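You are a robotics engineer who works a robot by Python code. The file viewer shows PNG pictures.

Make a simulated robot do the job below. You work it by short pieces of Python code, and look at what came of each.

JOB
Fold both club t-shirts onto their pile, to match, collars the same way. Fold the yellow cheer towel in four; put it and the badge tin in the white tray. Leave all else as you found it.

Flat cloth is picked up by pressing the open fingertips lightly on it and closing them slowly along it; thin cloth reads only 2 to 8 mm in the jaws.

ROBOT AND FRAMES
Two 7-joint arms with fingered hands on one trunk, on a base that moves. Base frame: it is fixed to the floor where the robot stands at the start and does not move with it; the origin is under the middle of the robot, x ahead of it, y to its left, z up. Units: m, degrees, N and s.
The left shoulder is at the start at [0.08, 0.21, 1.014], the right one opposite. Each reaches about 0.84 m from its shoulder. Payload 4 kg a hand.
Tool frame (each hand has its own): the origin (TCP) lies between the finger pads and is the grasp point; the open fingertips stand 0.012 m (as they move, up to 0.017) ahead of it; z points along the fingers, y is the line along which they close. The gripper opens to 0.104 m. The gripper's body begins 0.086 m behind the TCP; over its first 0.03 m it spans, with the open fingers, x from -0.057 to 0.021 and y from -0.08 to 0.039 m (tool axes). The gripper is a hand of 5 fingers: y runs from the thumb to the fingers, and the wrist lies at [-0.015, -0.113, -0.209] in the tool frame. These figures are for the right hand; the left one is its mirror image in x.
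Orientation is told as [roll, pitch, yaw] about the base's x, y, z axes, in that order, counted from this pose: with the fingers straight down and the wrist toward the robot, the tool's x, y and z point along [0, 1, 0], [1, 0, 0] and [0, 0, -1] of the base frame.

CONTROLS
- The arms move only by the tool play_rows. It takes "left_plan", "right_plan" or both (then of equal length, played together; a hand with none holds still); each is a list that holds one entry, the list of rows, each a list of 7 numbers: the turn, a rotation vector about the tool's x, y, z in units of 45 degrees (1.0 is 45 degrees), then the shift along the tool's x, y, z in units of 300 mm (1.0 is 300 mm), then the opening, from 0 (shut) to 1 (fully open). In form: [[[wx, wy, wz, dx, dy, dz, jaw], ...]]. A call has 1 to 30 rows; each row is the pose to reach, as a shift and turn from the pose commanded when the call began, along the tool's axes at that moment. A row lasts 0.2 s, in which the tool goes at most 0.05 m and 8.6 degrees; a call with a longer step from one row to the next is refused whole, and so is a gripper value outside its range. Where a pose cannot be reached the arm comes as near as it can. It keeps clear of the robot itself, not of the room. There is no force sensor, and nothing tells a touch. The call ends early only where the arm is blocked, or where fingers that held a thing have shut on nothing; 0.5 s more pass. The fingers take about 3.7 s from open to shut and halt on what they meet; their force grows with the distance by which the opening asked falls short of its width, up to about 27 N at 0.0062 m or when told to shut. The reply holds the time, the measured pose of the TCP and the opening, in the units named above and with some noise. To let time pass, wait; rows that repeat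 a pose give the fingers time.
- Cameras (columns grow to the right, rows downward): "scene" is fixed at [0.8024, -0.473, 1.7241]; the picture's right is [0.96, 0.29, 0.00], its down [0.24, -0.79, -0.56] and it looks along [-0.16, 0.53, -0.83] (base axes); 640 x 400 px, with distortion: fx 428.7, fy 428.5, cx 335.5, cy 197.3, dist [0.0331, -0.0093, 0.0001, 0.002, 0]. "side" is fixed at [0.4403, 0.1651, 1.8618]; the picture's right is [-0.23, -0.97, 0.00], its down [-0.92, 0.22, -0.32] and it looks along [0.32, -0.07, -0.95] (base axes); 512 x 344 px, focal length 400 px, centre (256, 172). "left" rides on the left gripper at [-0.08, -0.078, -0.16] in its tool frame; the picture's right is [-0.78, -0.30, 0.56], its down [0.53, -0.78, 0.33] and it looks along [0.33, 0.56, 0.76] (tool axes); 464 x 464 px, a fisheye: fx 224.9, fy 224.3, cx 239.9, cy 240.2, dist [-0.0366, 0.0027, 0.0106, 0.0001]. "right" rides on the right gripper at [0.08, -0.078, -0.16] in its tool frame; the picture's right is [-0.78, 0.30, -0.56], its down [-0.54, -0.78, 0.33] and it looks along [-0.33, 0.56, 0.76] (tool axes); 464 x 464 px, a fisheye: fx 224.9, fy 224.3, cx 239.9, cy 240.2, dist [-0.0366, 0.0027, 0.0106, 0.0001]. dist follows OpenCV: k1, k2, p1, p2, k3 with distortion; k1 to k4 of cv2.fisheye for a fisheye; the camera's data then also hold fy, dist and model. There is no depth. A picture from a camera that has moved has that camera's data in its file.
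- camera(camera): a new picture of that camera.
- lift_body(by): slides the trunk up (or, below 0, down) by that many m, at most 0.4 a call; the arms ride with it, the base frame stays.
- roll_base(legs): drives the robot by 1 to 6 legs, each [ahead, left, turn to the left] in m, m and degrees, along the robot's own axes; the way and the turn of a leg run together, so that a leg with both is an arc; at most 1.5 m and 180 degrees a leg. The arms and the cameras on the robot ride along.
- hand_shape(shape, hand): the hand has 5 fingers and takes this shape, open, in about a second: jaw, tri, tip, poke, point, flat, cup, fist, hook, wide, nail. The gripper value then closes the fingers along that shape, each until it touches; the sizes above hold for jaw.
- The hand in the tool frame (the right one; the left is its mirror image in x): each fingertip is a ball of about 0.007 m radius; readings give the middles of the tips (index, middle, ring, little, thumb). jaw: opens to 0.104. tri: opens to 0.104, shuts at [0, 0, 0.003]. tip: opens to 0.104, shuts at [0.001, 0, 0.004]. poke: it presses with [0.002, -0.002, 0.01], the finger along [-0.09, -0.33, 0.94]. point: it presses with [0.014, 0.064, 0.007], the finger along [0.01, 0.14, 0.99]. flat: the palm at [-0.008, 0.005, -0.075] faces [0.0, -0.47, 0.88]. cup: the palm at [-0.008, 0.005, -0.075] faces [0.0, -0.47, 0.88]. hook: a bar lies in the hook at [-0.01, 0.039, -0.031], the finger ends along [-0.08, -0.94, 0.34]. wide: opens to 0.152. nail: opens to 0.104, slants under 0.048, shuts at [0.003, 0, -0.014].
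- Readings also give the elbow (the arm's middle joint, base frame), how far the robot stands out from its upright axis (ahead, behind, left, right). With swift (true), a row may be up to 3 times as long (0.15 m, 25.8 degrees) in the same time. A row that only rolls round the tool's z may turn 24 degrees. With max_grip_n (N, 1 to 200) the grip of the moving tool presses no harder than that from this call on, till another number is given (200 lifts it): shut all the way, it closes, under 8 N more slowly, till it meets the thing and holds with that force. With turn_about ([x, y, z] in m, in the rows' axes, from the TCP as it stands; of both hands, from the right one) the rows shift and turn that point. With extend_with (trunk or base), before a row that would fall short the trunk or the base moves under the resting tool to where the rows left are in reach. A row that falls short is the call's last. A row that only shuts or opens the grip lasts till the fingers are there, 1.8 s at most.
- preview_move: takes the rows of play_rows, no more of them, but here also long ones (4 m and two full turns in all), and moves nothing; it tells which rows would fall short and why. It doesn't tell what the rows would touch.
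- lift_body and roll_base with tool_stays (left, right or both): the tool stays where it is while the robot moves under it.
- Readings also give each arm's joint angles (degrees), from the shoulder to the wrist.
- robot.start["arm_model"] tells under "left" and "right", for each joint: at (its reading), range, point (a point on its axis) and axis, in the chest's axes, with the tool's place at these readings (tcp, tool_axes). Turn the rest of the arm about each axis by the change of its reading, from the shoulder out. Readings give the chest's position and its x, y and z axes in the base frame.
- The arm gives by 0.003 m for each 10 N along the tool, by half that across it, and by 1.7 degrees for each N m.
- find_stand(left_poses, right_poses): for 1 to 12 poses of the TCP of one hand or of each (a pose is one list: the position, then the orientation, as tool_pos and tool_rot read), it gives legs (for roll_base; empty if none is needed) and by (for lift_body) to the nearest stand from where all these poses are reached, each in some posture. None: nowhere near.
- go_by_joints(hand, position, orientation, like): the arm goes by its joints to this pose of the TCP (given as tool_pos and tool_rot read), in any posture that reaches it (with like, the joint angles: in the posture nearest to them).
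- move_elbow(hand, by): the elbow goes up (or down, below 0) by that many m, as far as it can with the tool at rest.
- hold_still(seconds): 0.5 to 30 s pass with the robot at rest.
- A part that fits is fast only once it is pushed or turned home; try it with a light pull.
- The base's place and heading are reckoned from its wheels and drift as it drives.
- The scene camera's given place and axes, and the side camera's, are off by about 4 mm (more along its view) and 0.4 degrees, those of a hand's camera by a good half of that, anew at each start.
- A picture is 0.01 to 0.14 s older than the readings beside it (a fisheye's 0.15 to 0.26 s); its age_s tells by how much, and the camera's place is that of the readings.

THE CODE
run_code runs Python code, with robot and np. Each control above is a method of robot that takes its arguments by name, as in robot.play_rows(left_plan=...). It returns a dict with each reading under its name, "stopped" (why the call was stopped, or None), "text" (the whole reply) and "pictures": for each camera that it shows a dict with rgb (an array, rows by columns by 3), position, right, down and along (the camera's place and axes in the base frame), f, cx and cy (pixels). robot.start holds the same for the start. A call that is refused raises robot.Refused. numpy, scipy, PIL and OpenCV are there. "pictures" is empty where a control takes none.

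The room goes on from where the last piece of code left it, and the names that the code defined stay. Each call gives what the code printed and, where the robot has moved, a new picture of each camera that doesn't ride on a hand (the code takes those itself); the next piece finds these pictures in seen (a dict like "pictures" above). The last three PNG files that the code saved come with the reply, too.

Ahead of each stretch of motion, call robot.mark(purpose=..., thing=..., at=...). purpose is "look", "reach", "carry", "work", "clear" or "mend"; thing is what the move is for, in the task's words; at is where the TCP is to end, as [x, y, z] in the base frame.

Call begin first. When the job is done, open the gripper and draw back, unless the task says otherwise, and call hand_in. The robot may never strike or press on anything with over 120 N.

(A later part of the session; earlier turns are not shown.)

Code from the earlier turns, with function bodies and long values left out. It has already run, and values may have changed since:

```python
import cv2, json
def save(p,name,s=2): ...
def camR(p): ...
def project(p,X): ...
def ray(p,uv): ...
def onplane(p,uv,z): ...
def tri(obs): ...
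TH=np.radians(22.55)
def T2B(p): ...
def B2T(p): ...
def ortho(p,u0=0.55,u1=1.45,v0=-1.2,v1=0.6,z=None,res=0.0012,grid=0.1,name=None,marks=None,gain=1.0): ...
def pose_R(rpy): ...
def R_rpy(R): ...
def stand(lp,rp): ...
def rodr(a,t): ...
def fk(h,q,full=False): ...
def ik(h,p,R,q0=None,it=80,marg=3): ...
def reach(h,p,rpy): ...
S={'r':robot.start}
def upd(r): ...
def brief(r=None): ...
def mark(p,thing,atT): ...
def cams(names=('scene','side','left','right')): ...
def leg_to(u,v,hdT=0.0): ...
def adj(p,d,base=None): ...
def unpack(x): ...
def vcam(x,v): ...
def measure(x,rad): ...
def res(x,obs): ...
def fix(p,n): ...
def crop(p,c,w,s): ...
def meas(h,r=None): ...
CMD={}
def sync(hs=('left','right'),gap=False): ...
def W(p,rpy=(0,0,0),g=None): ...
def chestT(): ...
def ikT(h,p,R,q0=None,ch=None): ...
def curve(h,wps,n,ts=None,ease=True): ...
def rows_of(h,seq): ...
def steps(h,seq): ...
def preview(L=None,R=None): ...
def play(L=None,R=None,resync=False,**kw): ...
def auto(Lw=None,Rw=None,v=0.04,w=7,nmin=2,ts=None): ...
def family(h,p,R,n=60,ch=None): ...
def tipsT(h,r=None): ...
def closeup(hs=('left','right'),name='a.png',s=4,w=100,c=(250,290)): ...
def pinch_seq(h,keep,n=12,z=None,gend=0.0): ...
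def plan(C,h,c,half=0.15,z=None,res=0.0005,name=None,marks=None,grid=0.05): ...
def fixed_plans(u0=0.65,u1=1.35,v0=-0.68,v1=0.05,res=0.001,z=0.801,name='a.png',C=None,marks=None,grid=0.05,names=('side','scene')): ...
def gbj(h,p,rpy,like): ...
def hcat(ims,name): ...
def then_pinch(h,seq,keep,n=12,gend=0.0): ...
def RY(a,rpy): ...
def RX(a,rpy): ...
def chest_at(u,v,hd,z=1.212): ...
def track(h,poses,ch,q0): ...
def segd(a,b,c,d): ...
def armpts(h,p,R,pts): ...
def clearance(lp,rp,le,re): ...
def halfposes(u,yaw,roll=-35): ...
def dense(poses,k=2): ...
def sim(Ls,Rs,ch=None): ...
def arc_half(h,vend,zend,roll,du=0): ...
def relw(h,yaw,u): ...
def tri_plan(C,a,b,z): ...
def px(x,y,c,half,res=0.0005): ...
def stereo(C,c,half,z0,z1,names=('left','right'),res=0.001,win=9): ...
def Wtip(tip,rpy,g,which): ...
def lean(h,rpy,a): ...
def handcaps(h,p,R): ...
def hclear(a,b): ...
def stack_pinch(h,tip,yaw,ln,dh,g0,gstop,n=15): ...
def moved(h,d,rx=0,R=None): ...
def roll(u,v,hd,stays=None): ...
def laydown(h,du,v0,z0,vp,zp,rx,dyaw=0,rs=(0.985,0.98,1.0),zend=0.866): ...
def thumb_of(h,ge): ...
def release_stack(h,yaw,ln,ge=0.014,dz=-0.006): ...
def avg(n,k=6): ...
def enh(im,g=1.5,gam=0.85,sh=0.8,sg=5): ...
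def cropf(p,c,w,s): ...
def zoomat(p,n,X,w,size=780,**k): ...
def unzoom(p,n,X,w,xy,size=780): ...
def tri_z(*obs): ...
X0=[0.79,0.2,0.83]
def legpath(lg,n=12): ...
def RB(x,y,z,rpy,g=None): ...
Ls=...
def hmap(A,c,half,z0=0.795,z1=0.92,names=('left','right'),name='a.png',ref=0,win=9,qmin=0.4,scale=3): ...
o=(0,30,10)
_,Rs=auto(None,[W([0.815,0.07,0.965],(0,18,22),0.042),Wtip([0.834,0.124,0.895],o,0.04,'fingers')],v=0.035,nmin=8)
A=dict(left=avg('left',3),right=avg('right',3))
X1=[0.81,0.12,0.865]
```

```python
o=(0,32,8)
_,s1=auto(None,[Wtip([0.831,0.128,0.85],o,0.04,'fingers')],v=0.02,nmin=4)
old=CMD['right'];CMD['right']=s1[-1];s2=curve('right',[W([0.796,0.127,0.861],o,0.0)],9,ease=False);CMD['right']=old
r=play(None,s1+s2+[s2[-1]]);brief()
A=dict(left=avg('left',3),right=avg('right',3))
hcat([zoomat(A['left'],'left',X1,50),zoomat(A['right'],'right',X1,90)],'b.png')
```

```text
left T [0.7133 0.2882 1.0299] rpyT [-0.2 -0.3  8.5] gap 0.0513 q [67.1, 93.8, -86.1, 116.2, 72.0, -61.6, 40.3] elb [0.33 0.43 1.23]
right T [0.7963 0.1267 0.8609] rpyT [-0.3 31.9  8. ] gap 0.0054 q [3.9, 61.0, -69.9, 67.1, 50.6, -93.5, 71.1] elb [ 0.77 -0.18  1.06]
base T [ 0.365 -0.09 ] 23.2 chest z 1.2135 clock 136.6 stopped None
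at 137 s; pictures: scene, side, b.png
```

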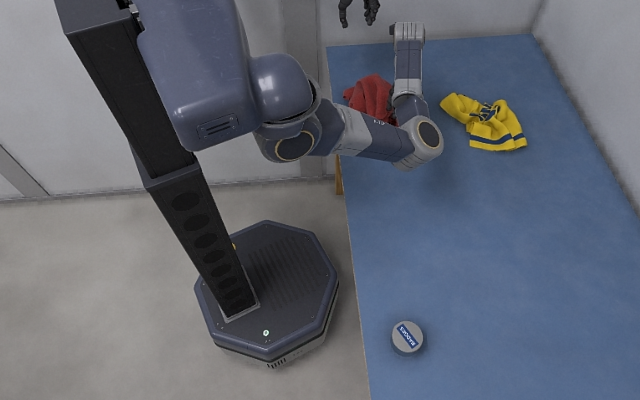

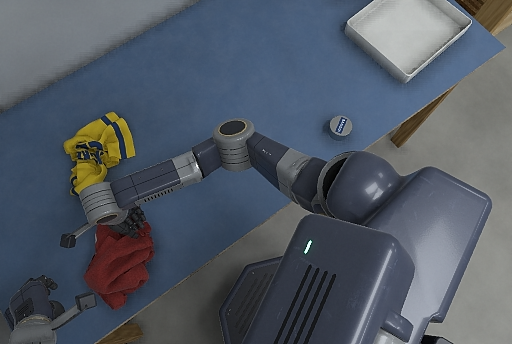

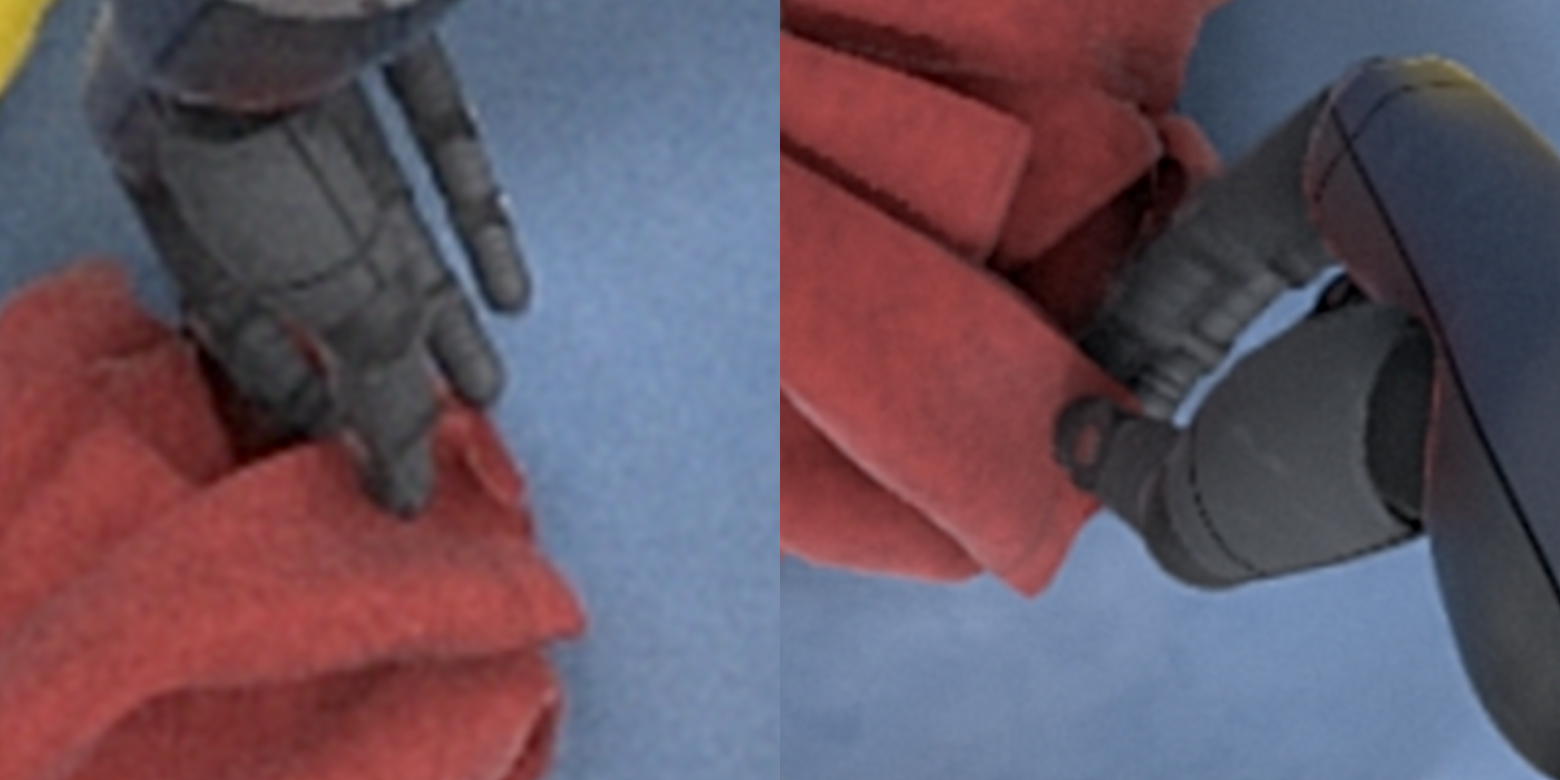

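```python
mark('work','red club t-shirt',[0.9,-0.25,1.3])
Ls,Rs=auto([RB(0.4,0.3,1.06,(0,-15,-15)),RB(0.38,0.26,1.1,(0,-35,-20))],[W([0.81,0.12,1.0],(0,15,15)),RB(0.52,-0.02,1.29,(0,-30,10))],v=0.042,nmin=12,ts=[.35,1]);sim(Ls,Rs)
print(len(Ls),preview(Ls,Rs)[:200],min(hclear(a,b) for a,b in zip(Ls,Rs)))
r=play(Ls,Rs,resync=True);brief()
r=roll(0.38,-0.22,0);brief()
def look(names=('left','right'),name='a.png',k=2,s=1.7,g=1.3):
    A={n:avg(n,k) for n in names};hcat([enh(cv2.resize(A[h]['rgb'].astype(np.float32),None,fx=s,fy=s,interpolation=cv2.INTER_CUBIC),g=g) for h in A],name);return A
A=look();A.update(look(('scene',),'b.png',s=2.4))
```

```text
left err 0.0003 margin 3 lowest elbow [0.26 0.24 0.95] end q [104.  30. -57. 140.  76. -78. -14.] elb [0.26 0.24 0.95]
right err 0.0000 margin 9 lowest elbow [ 0.78 -0.18  1.07] end q [ 19.  99. -51. 103.  44. -98.  56.] elb [ 0.82 -0.24  1.25]
clear 0.080
14 every row is in reach
left fingertips at the last pose, as now bent (base frame): [[0.476, 0.518, 1.115], [0.469, 0.534, 1.115], [0.461, 0.548, 1.118], [0.449, 0.559, 1.129], [0.425, 0.5, 1.078]]
righ 0.07970626439295447
left T [0.61   0.3002 1.1004] rpyT [ -0.1 -35.1   3.3] gap 0.0513 q [106.9, 31.8, -58.5, 139.3, 77.5, -76.5, -14.6] elb [0.25 0.24 0.95]
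right T [0.8508 0.0964 1.2897] rpyT [ -0.2 -29.9  33.4] gap 0.0011 q [20.9, 102.5, -53.5, 102.8, 46.8, -96.0, 58.4] elb [ 0.82 -0.26  1.27]
base T [ 0.365 -0.09 ] 23.2 chest z 1.2133 clock 140.4 stopped None
left T [0.758  0.0415 1.1002] rpyT [ -0.1 -35.1 -19.6] gap 0.0513 q [106.9, 31.7, -58.6, 139.4, 77.4, -76.5, -14.5] elb [0.4  0.13 0.95]
right T [ 0.8999 -0.2395  1.2895] rpyT [ -0.1 -29.9  10.2] gap 0.0008 q [20.9, 102.5, -53.5, 102.9, 46.8, -96.0, 58.4] elb [ 0.73 -0.55  1.27]
base T [ 0.382 -0.222] 0.3 chest z 1.2133 clock 142.7 stopped None
at 144 s; pictures: scene, side, a.png, b.png
```

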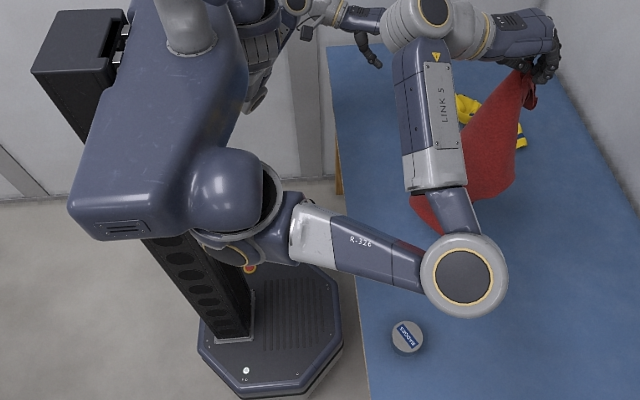

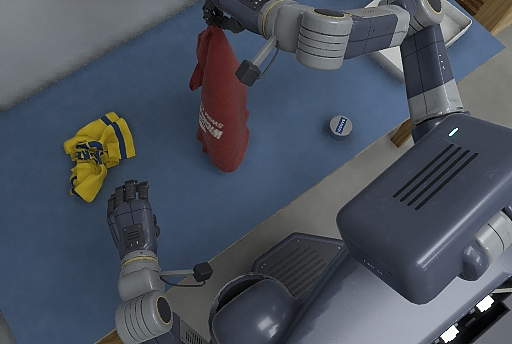

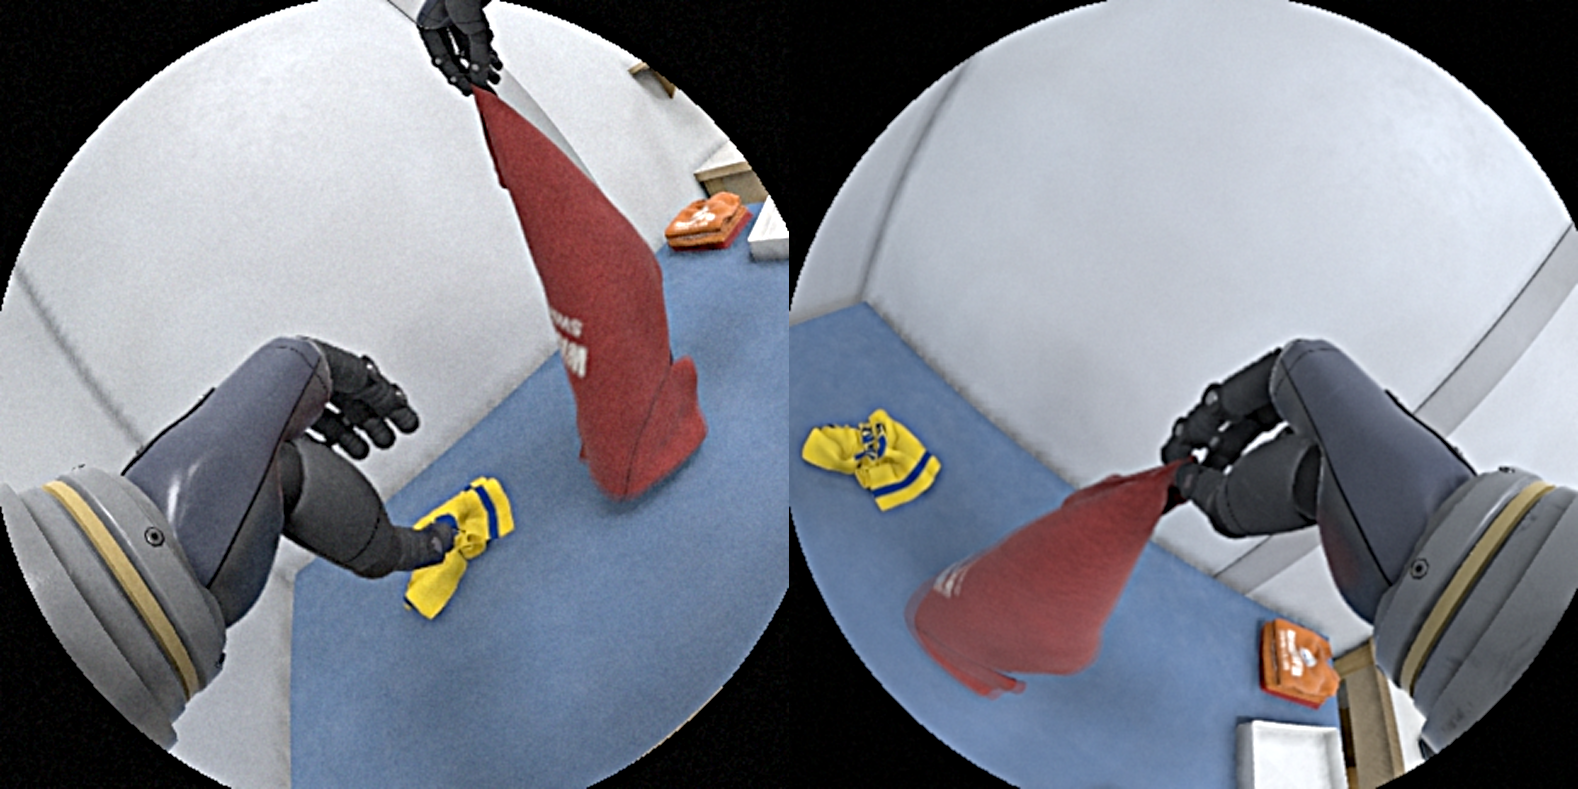

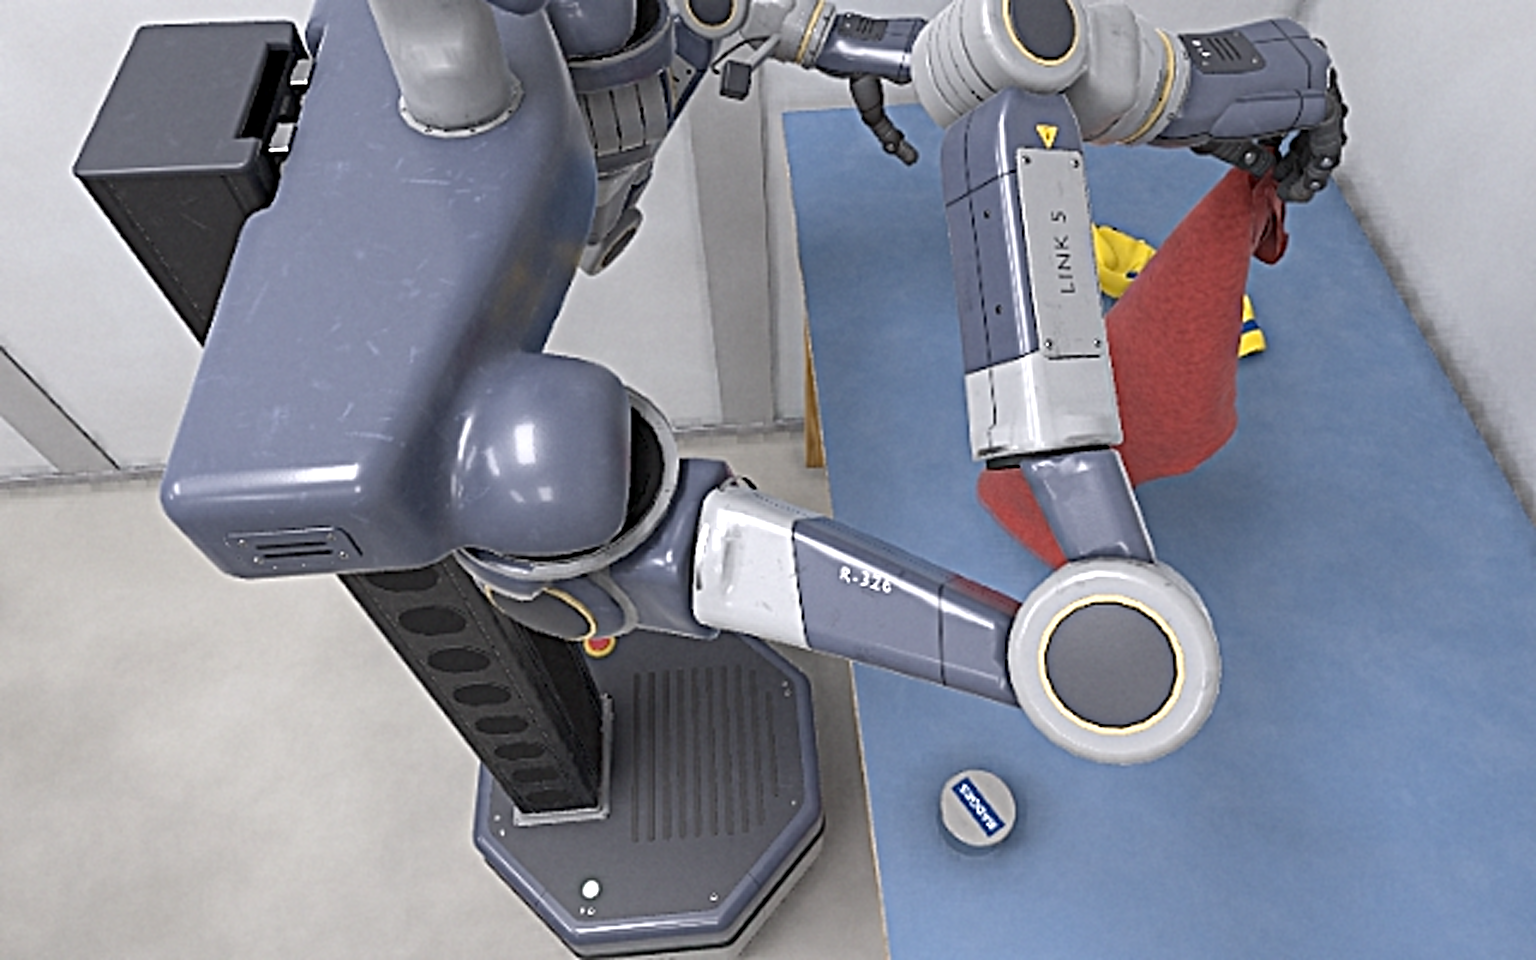

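```python
A={n:avg(n,1) for n in ('left','right','side','scene')}
hcat([zoomat(A['left'],'left',[0.9,-0.24,1.12],105),zoomat(A['right'],'right',[0.9,-0.24,1.15],105)],'a.png')
hcat([zoomat(A['side'],'side',[0.9,-0.24,1.08],85),zoomat(A['scene'],'scene',[0.9,-0.24,1.12],85)],'b.png')
```

```text
at 148 s; pictures: a.png, b.png
```

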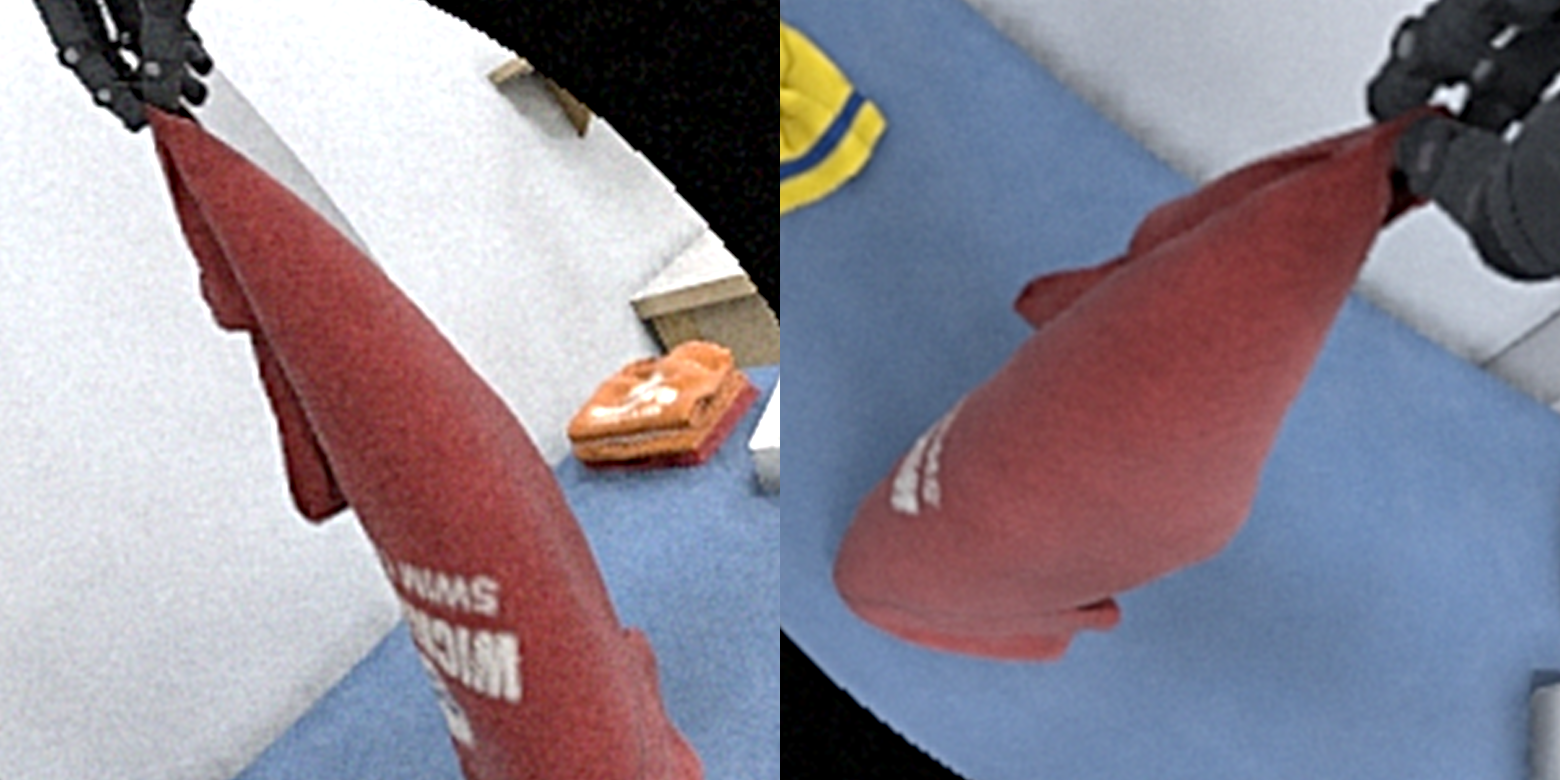

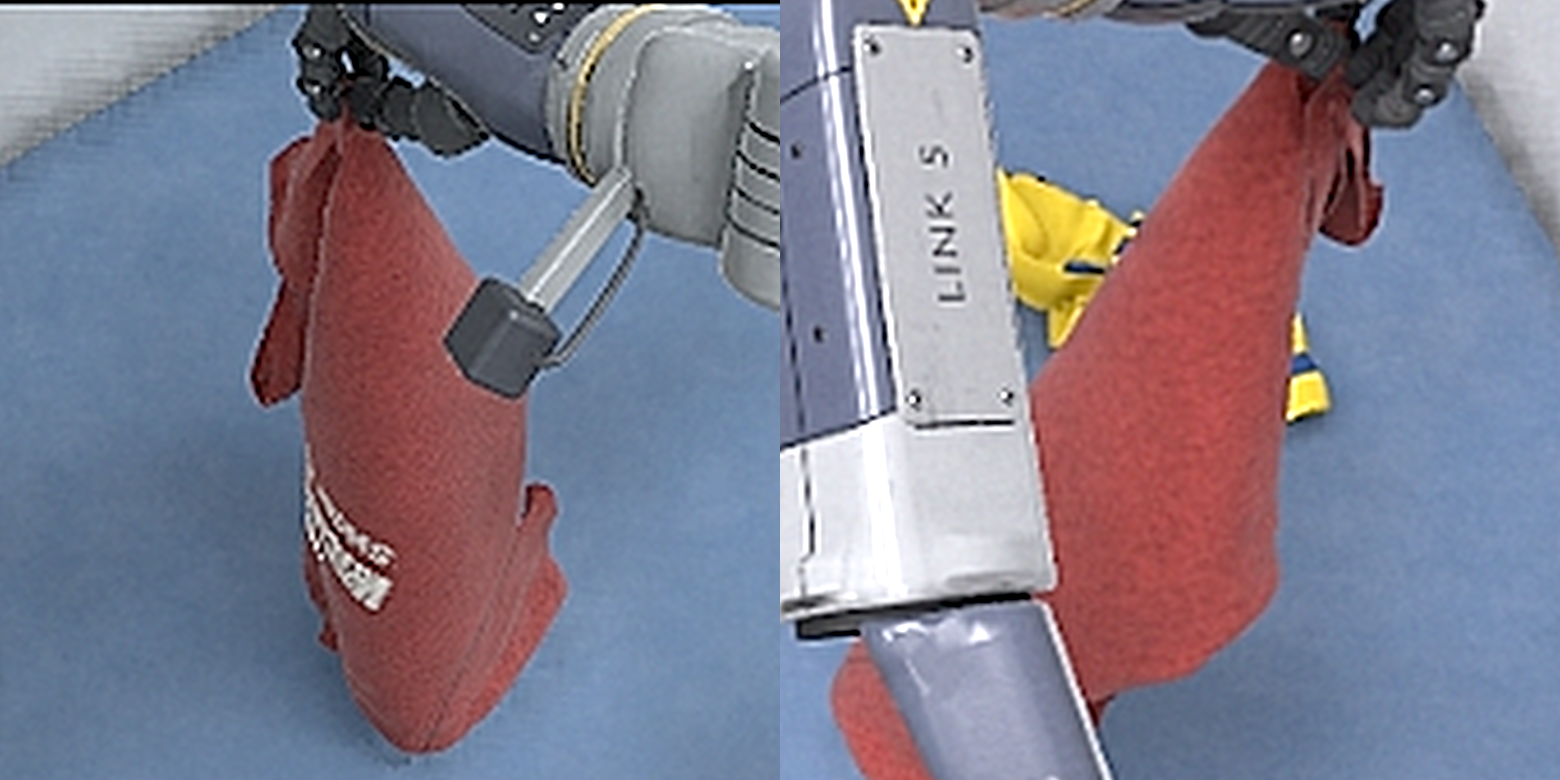

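```python
zl=(A['left'],'left',[0.9,-0.24,1.12],105);zr=(A['right'],'right',[0.9,-0.24,1.15],105);zs=(A['side'],'side',[0.9,-0.24,1.08],85);zc=(A['scene'],'scene',[0.9,-0.24,1.12],85)
print('low lobe',tri_z((*zl,(312,520)),(*zs,(266,403)),(*zr,(240,305))))
print('up lobe',tri_z((*zl,(226,326)),(*zs,(275,245)),(*zr,(352,250))), tri_z((*zl,(226,326)),(*zc,(580,243))))
print('bulge',tri_z((*zl,(560,485)),(*zc,(498,590)),(*zr,(452,535))))
print('sleeve',tri_z((*zl,(640,632)),(*zs,(545,487)),(*zr,(335,615))))
print('W',tri_z((*zl,(517,670)),(*zs,(385,595)),(*zr,(125,510))))
B={n:avg(n,1) for n in ('left','right','side','scene')}
hcat([zoomat(B['scene'],'scene',[0.91,-0.24,1.22],35,g=1.9),zoomat(B['side'],'side',[0.92,-0.22,1.17],42,g=2.1)],'b.png')
```

```text
low lobe (array([ 0.931, -0.182,  1.086]), array([2. , 2.7, 1.7]))
up lobe (array([ 0.925, -0.204,  1.184]), array([2.5, 3.9, 6.2])) (array([ 0.961, -0.224,  1.183]), array([1.5, 1.8]))
bulge (array([ 0.921, -0.315,  1.041]), array([13.2, 18.4,  4.2]))
sleeve (array([ 0.882, -0.316,  0.928]), array([0.4, 1.4, 1.4]))
W (array([ 0.849, -0.189,  0.999]), array([1.2, 1.9, 1.5]))
at 151 s; pictures: b.png
```

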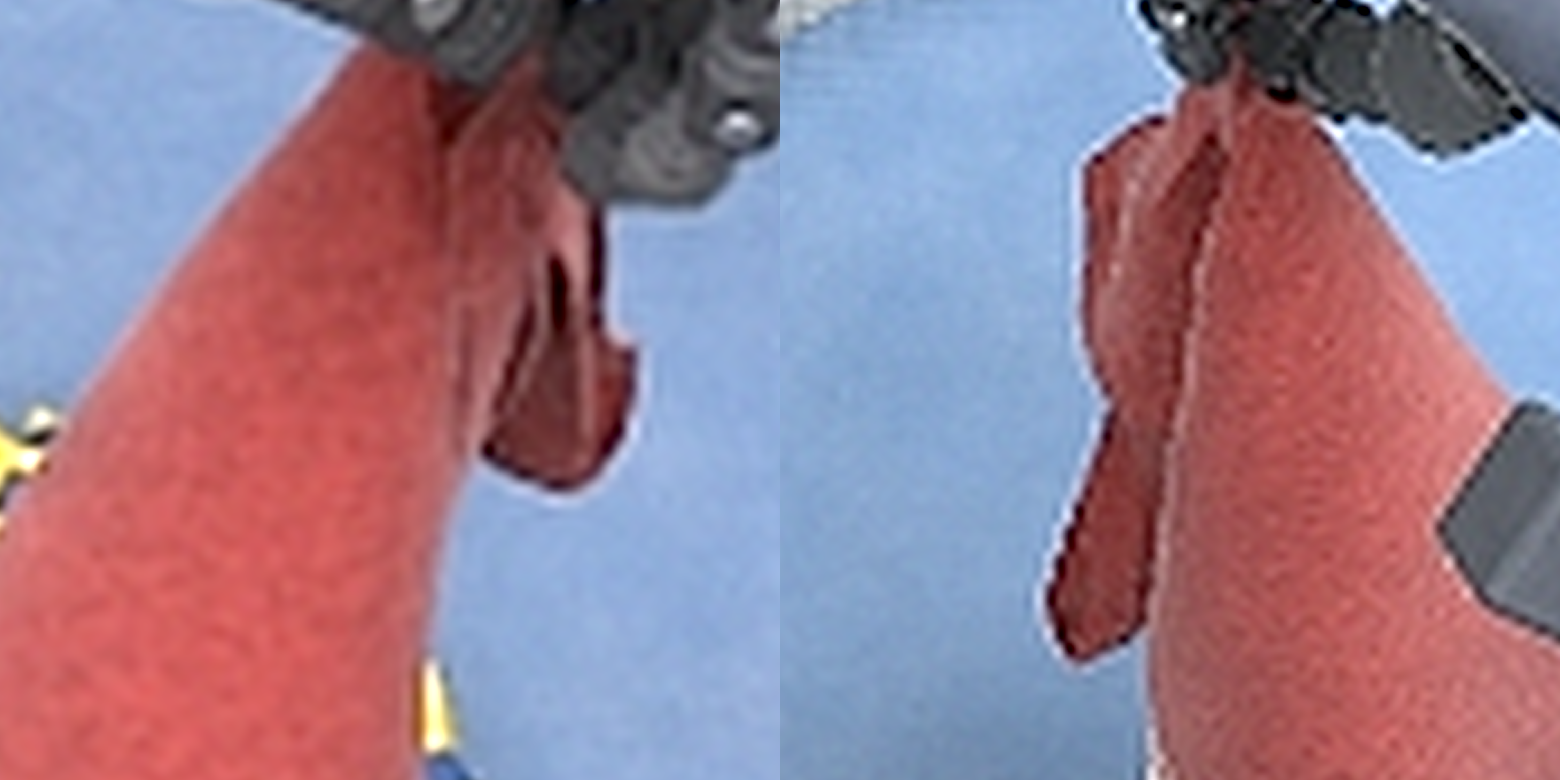

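```python
p0,R0,_=CMD['right']
for yaw in (135,150):
 for hd in (40,55,70):
  for u,v in ((0.56,-0.45),(0.56,-0.55),(0.56,-0.65)):
    ch=chest_at(u,v,hd);Rz=rodr([0,0,1],np.radians(hd));ps=ch[0]*[1,1,0]+Rz@np.array([0.518,-0.02,1.29])
    poses=dense([(ps,pose_R((0,-30,10+hd))),((0.99,-0.08,1.31),pose_R((0,-30,yaw))),((0.99,-0.15,1.22),pose_R((0,-25,yaw))),((0.99,-0.35,1.02),pose_R((0,-15,yaw))),((0.99,-0.55,0.84),pose_R((0,0,yaw-20)))],4)
    a=track('right',poses,ch,S['r']['right_joint angles'])
    print(yaw,hd,u,v,ps.round(2),round(a[0],3),round(a[1]),a[2][4][0].round(),a[2][-1][0].round(),a[2][-1][1][3].round(2),round(max(e[1][3][0] for e in a[2]),2))
```

```text
135 40 0.56 -0.45 [ 0.97 -0.13  1.29] 0.026 3 [  8. 100. -34.  32. 109. -97. -54.] [ 104.   31.  -70.   96.   69. -112.  -90.] [ 0.8  -0.7   0.95] 1.05
135 40 0.56 -0.55 [ 0.97 -0.23  1.29] 0.027 3 [ -7. 109. -36.   5. 104. -91. -67.] [  92.   18.  -65.  104.   57. -111.  -83.] [ 0.79 -0.74  0.92] 1.05
135 40 0.56 -0.65 [ 0.97 -0.33  1.29] 0.085 3 [-13. 106. -35.   5. 101. -78. -68.] [ 72.  25. -67. 100.  60. -95. -66.] [ 0.85 -0.84  0.94] 1.04
135 55 0.56 -0.45 [ 0.88 -0.04  1.29] 0.108 3 [ 30.  92. -29.  53. 109. -98. -43.] [ 104.   28.  -53.   82.   57. -112.  -99.] [ 0.85 -0.62  0.94] 1.06
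135 55 0.56 -0.55 [ 0.88 -0.14  1.29] 0.051 3 [ 15. 103. -33.  22. 104. -94. -58.] [ 104.   22.  -61.   99.   58. -112.  -84.] [ 0.83 -0.69  0.93] 1.05
135 55 0.56 -0.65 [ 0.88 -0.24  1.29] 0.043 3 [  3. 108. -34.   5. 100. -85. -67.] [ 100.   12.  -64.  107.   51. -109.  -77.] [ 0.81 -0.76  0.92] 1.05
135 70 0.56 -0.45 [0.76 0.03 1.29] 0.16 3 [  50.   87.  -22.   65.  108. -103.  -35.] [ 104.   -3.   -4.  102.   22. -112. -136.] [ 0.76 -0.43  0.91] 1.07
135 70 0.56 -0.55 [ 0.76 -0.07  1.29] 0.1 3 [ 38.  94. -28.  45. 104. -96. -46.] [ 104.   -6.  -20.  108.   29. -112. -117.] [ 0.74 -0.53  0.92] 1.06
135 70 0.56 -0.65 [ 0.76 -0.17  1.29] 0.043 3 [ 21. 109. -32.   5.  99. -92. -66.] [ 104.    5.  -42.  106.   42. -112.  -90.] [ 0.79 -0.66  0.91] 1.05
150 40 0.56 -0.45 [ 0.97 -0.13  1.29] 0.013 3 [  -2.  109.  -12.    5.   86. -112.  -73.] [ 104.   38.  -79.   95.   76. -112.  -99.] [ 0.82 -0.73  0.97] 1.05
150 40 0.56 -0.55 [ 0.97 -0.23  1.29] 0.067 3 [ -7. 107. -35.   5. 107. -99. -74.] [  86.   26.  -68.   99.   64. -112.  -89.] [ 0.83 -0.76  0.94] 1.05
150 40 0.56 -0.65 [ 0.97 -0.33  1.29] 0.126 3 [-12. 105. -35.   5. 105. -87. -76.] [ 65.  31. -66.  94.  67. -99. -76.] [ 0.88 -0.84  0.95] 1.04
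150 55 0.56 -0.45 [ 0.88 -0.04  1.29] 0.1 3 [  23.   99.  -30.   32.  113. -110.  -58.] [ 104.   46.  -74.   78.   79. -112. -102.] [ 0.9  -0.68  1.  ] 1.06
150 55 0.56 -0.55 [ 0.88 -0.14  1.29] 0.043 3 [   9.  109.  -34.    5.  107. -105.  -73.] [ 104.   33.  -72.   96.   70. -112.  -89.] [ 0.87 -0.74  0.96] 1.05
150 55 0.56 -0.65 [ 0.88 -0.24  1.29] 0.084 3 [  4. 107. -33.   5. 104. -93. -74.] [  91.   20.  -62.  102.   58. -111.  -84.] [ 0.84 -0.77  0.93] 1.05
150 70 0.56 -0.45 [0.76 0.03 1.29] 0.16 3 [  45.   92.  -24.   50.  115. -112.  -48.] [ 104.  101. -144.   86.  149.  -63. -121.] [ 1.02 -0.62  1.28] 1.07
150 70 0.56 -0.55 [ 0.76 -0.07  1.29] 0.117 3 [  30.  104.  -29.   18.  107. -110.  -65.] [ 104.   -5.  -25.  104.   24. -112. -129.] [ 0.74 -0.53  0.92] 1.05
150 70 0.56 -0.65 [ 0.76 -0.17  1.29] 0.052 3 [  21.  108.  -31.    5.  103. -100.  -73.] [ 104.   24.  -59.   96.   60. -112.  -86.] [ 0.87 -0.72  0.93] 1.04
at 151 s; pictures: none, as the robot has not moved
```

```python
mark('work','red club t-shirt',[0.74,-0.22,0.85])
for uu in (1.05,1.03,1.01):
    _,Rs=auto(None,[W([uu,-0.21,1.3],(0,-35,75))],v=0.02,w=5,nmin=12);t=preview(None,Rs)
    print(uu,t[:150])
    if t.startswith('every'):break
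sim(None,Rs)
r=play(None,Rs,resync=True);brief()
A=look()
```

```text
1.05 every row is in reach
right fingertips at the last pose, as now bent (base frame): [[1.037, 0.215, 1.301], [1.06, 0.218, 1.302], [1.077, 0.215, 1.3], 
right err 0.0002 margin 21 lowest elbow [ 0.73 -0.55  1.19] end q [  6. 100. -33.  23. 101. -79. -55.] elb [ 0.76 -0.47  1.25]
left T [0.7579 0.0417 1.1002] rpyT [ -0.1 -35.1 -19.6] gap 0.0513 q [106.8, 32.1, -58.2, 139.5, 77.7, -76.4, -14.1] elb [0.4  0.13 0.95]
right T [ 1.0501 -0.2099  1.3001] rpyT [ -0.3 -34.8  75.1] gap 0.0005 q [5.8, 99.7, -31.8, 24.0, 98.8, -79.6, -54.2] elb [ 0.76 -0.47  1.25]
base T [ 0.382 -0.222] 0.3 chest z 1.2121 clock 155.3 stopped None
at 156 s; pictures: scene, side, a.png
```

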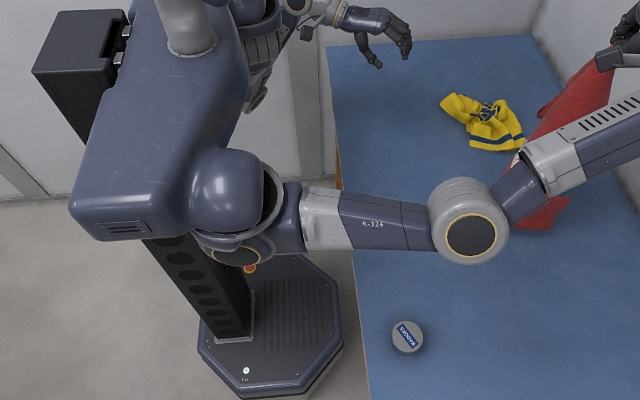

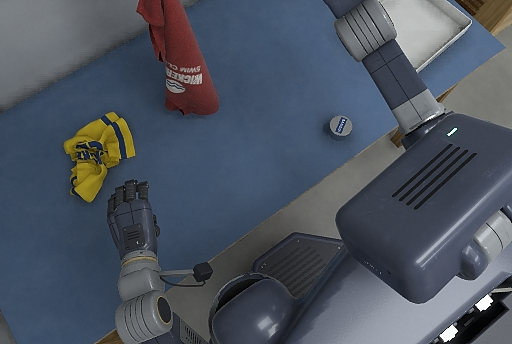

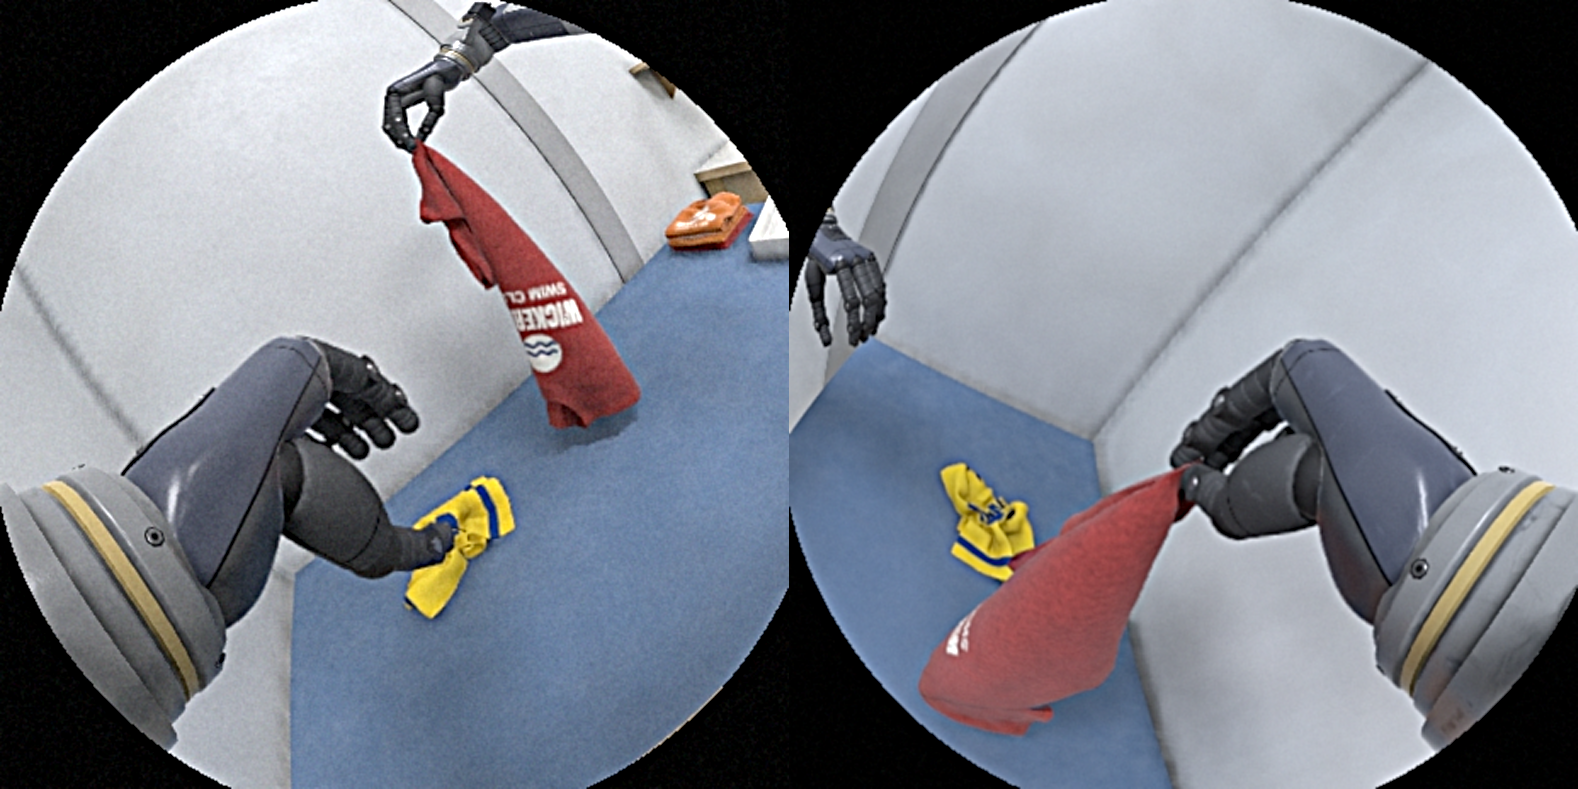

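```python
A={n:avg(n,2) for n in ('left','right','side','scene')}
hcat([zoomat(A['left'],'left',[1.04,-0.18,1.16],55,g=1.7),zoomat(A['side'],'side',[1.04,-0.18,1.05],60,g=2.0)],'a.png')
```

```text
at 158 s; pictures: a.png
```

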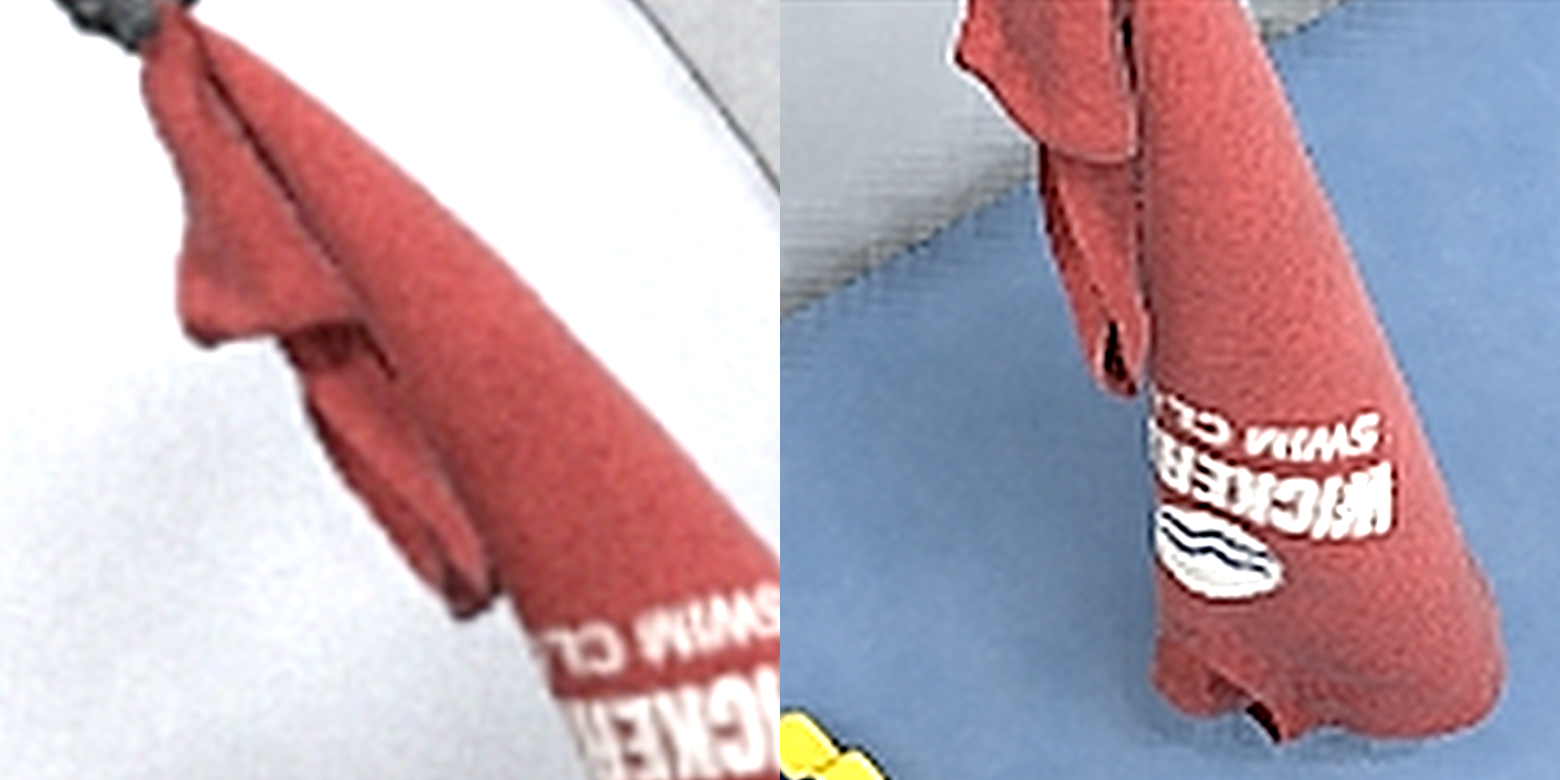

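```python
_,Rs=auto(None,[W([1.035,-0.21,1.22],(0,-32,75)),W([0.95,-0.215,1.07],(0,-25,72)),W([0.82,-0.22,0.92],(0,-20,62)),W([0.73,-0.225,0.845],(0,-15,50))],v=0.038,nmin=14);sim(None,Rs);print(len(Rs),preview(None,Rs)[:150],min(hclear(CMD['left'],b) for b in Rs))
r=play(None,Rs,resync=True);brief()
A=look(('left','right'));A.update({n:avg(n,3) for n in ('side','scene')})
def plans(A,names,u0=0.62,u1=1.3,v0=-0.56,v1=0.12,z=0.81,res=0.00088,name='b.png',g=1.5,marks=None):
    hcat([enh(ortho(fix(A[n],n),u0=u0,u1=u1,v0=v0,v1=v1,z=z,res=res,grid=0.05,marks=marks),g=g,sh=0.5) for n in names],name)
plans(A,('side','left'))
```

```text
right err 0.0002 margin 25 lowest elbow [ 0.44 -0.42  0.91] end q [ 52. -32. -50. 119.  22. -71. -65.] elb [ 0.35 -0.3   0.96]
21 every row is in reach
right fingertips at the last pose, as now bent (base frame): [[0.756, 0.083, 0.843], [0.772, 0.08, 0.845], [0.786, 0.066, 0.845] 0.2518996625462075
left T [0.7576 0.0422 1.1001] rpyT [ -0.1 -35.1 -19.6] gap 0.0513 q [106.7, 31.7, -58.8, 139.3, 77.1, -76.4, -14.6] elb [0.4  0.13 0.95]
right T [ 0.7276 -0.2246  0.8461] rpyT [  0.1 -14.7  50.1] gap 0.0005 q [22.9, -20.4, -34.5, 119.2, 24.5, -64.0, -47.2] elb [ 0.35 -0.39  0.94]
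base T [ 0.382 -0.222] 0.3 chest z 1.2137 clock 163.0 stopped None
at 163 s; pictures: scene, side, a.png, b.png
```

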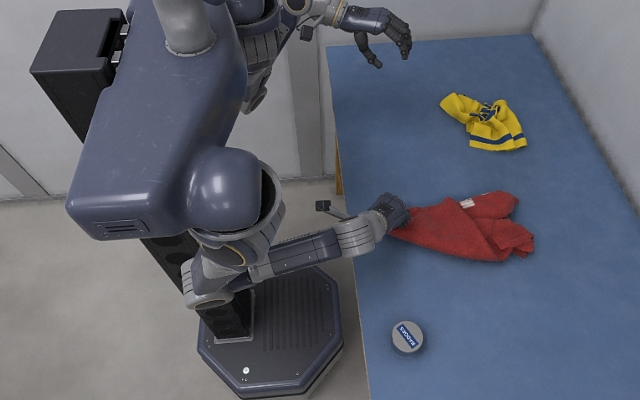

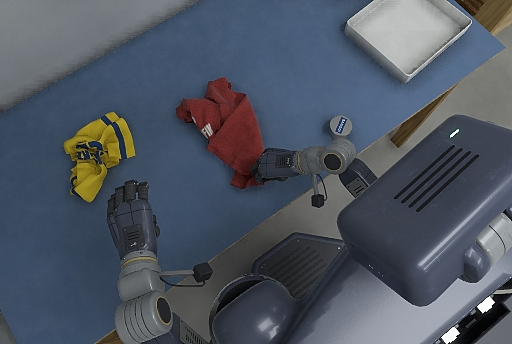

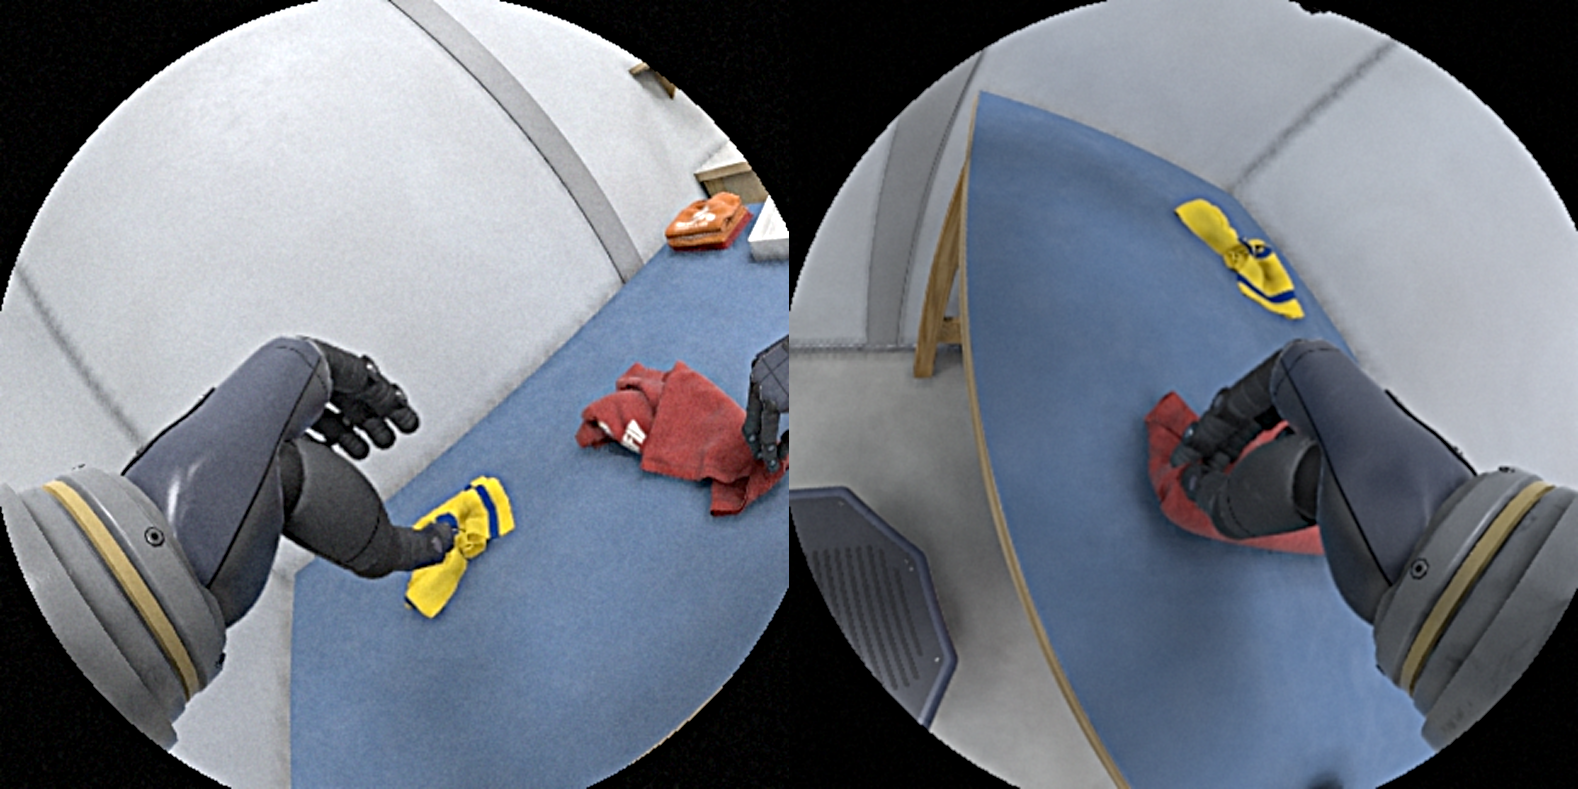

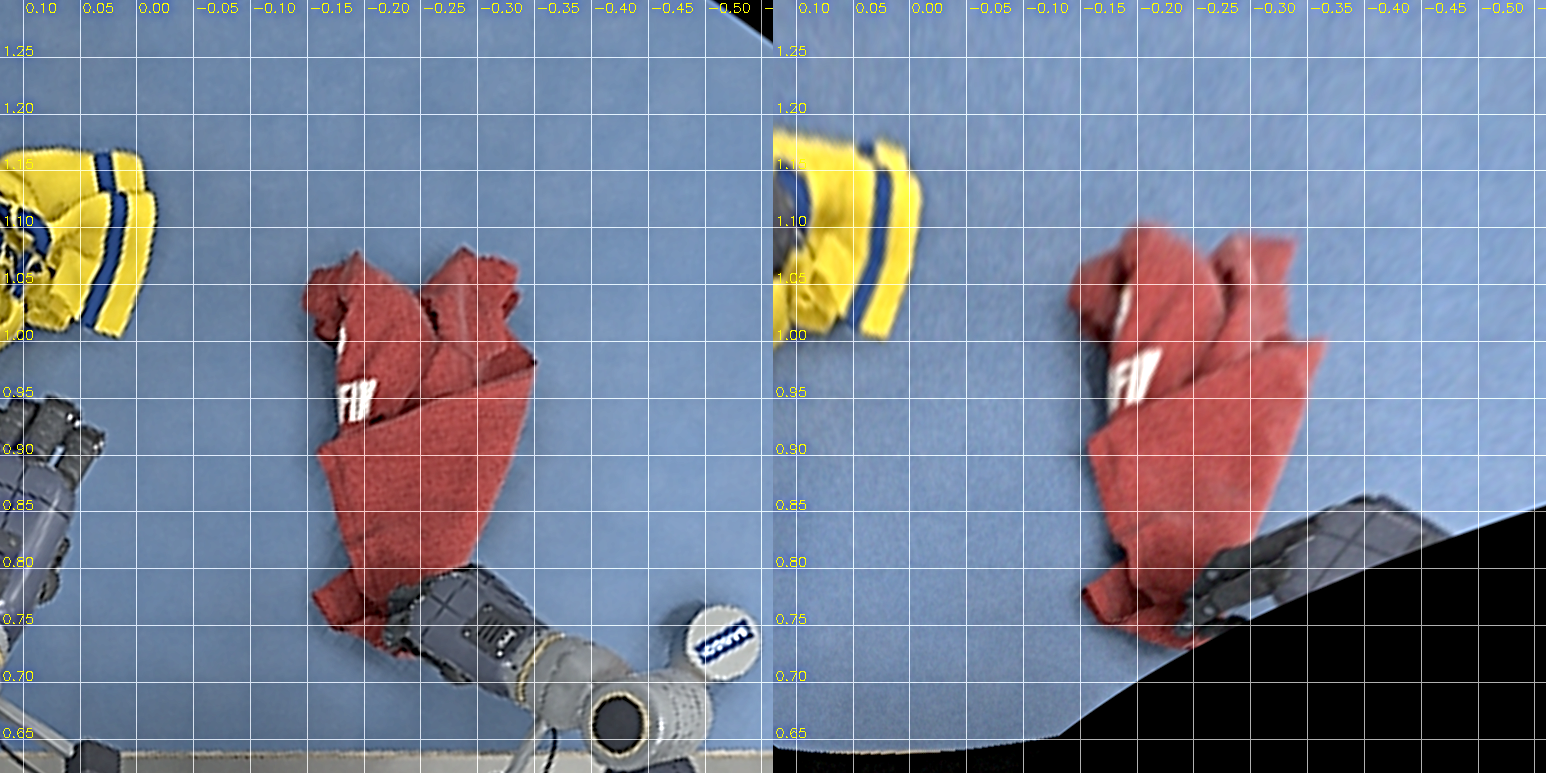

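```python
mark('reach','red club t-shirt',[0.88,-0.2,0.93])
Ls,Rs=auto([W([0.757,0.03,1.07],(0,-28,-20)),W([0.757,0.02,1.04],(0,-20,-20)),W([0.76,-0.03,0.94],(0,0,-20),0.04)],[W([0.728,-0.225,0.84],(0,-15,50),0.02),W([0.74,-0.24,0.88],(0,-8,45),0.035),W([0.84,-0.3,0.95],(0,0,25),0.04)],v=0.03,nmin=12,ts=[.3,.5,1]);sim(Ls,Rs)
print(preview(Ls,Rs)[:100],min(hclear(a,b) for a,b in zip(Ls,Rs)))
r=play(Ls,Rs,resync=True);brief()
A={n:avg(n,3) for n in ('left','right','side','scene')}
X2=[0.83,-0.2,0.82]
hcat([zoomat(A['left'],'left',X2,100),zoomat(A['right'],'right',X2,100)],'a.png')
plans(A,('left','right'),u0=0.68,u1=1.02,v0=-0.4,v1=-0.06,z=0.82,res=0.00044)
```

```text
left err 0.0003 margin 3 lowest elbow [0.41 0.13 0.95] end q [ 80.  32. -85. 131.  35. -90.   8.] elb [0.46 0.15 0.96]
right err 0.0003 margin 19 lowest elbow [ 0.47 -0.45  0.91] end q [ 21.  28. -41. 113.  19. -96.   7.] elb [ 0.58 -0.49  0.94]
clear 0.148
every row is in reach
left fingertips at the last pose, as now bent (base frame): [[0.745, 0.26, 0.9 0.1446180087112955
left T [ 0.7608 -0.0288  0.9391] rpyT [ -0.1  -0.2 -20. ] gap 0.0402 q [79.4, 22.9, -78.3, 131.4, 31.2, -94.7, -0.4] elb [0.46 0.1  0.94]
right T [ 0.8406 -0.3004  0.9498] rpyT [ 0.5 -0.1 25.1] gap 0.0383 q [19.5, 27.5, -39.1, 113.9, 19.0, -96.4, 6.3] elb [ 0.57 -0.48  0.94]
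base T [ 0.382 -0.222] 0.3 chest z 1.2132 clock 166.6 stopped None
at 167 s; pictures: scene, side, a.png, b.png
```

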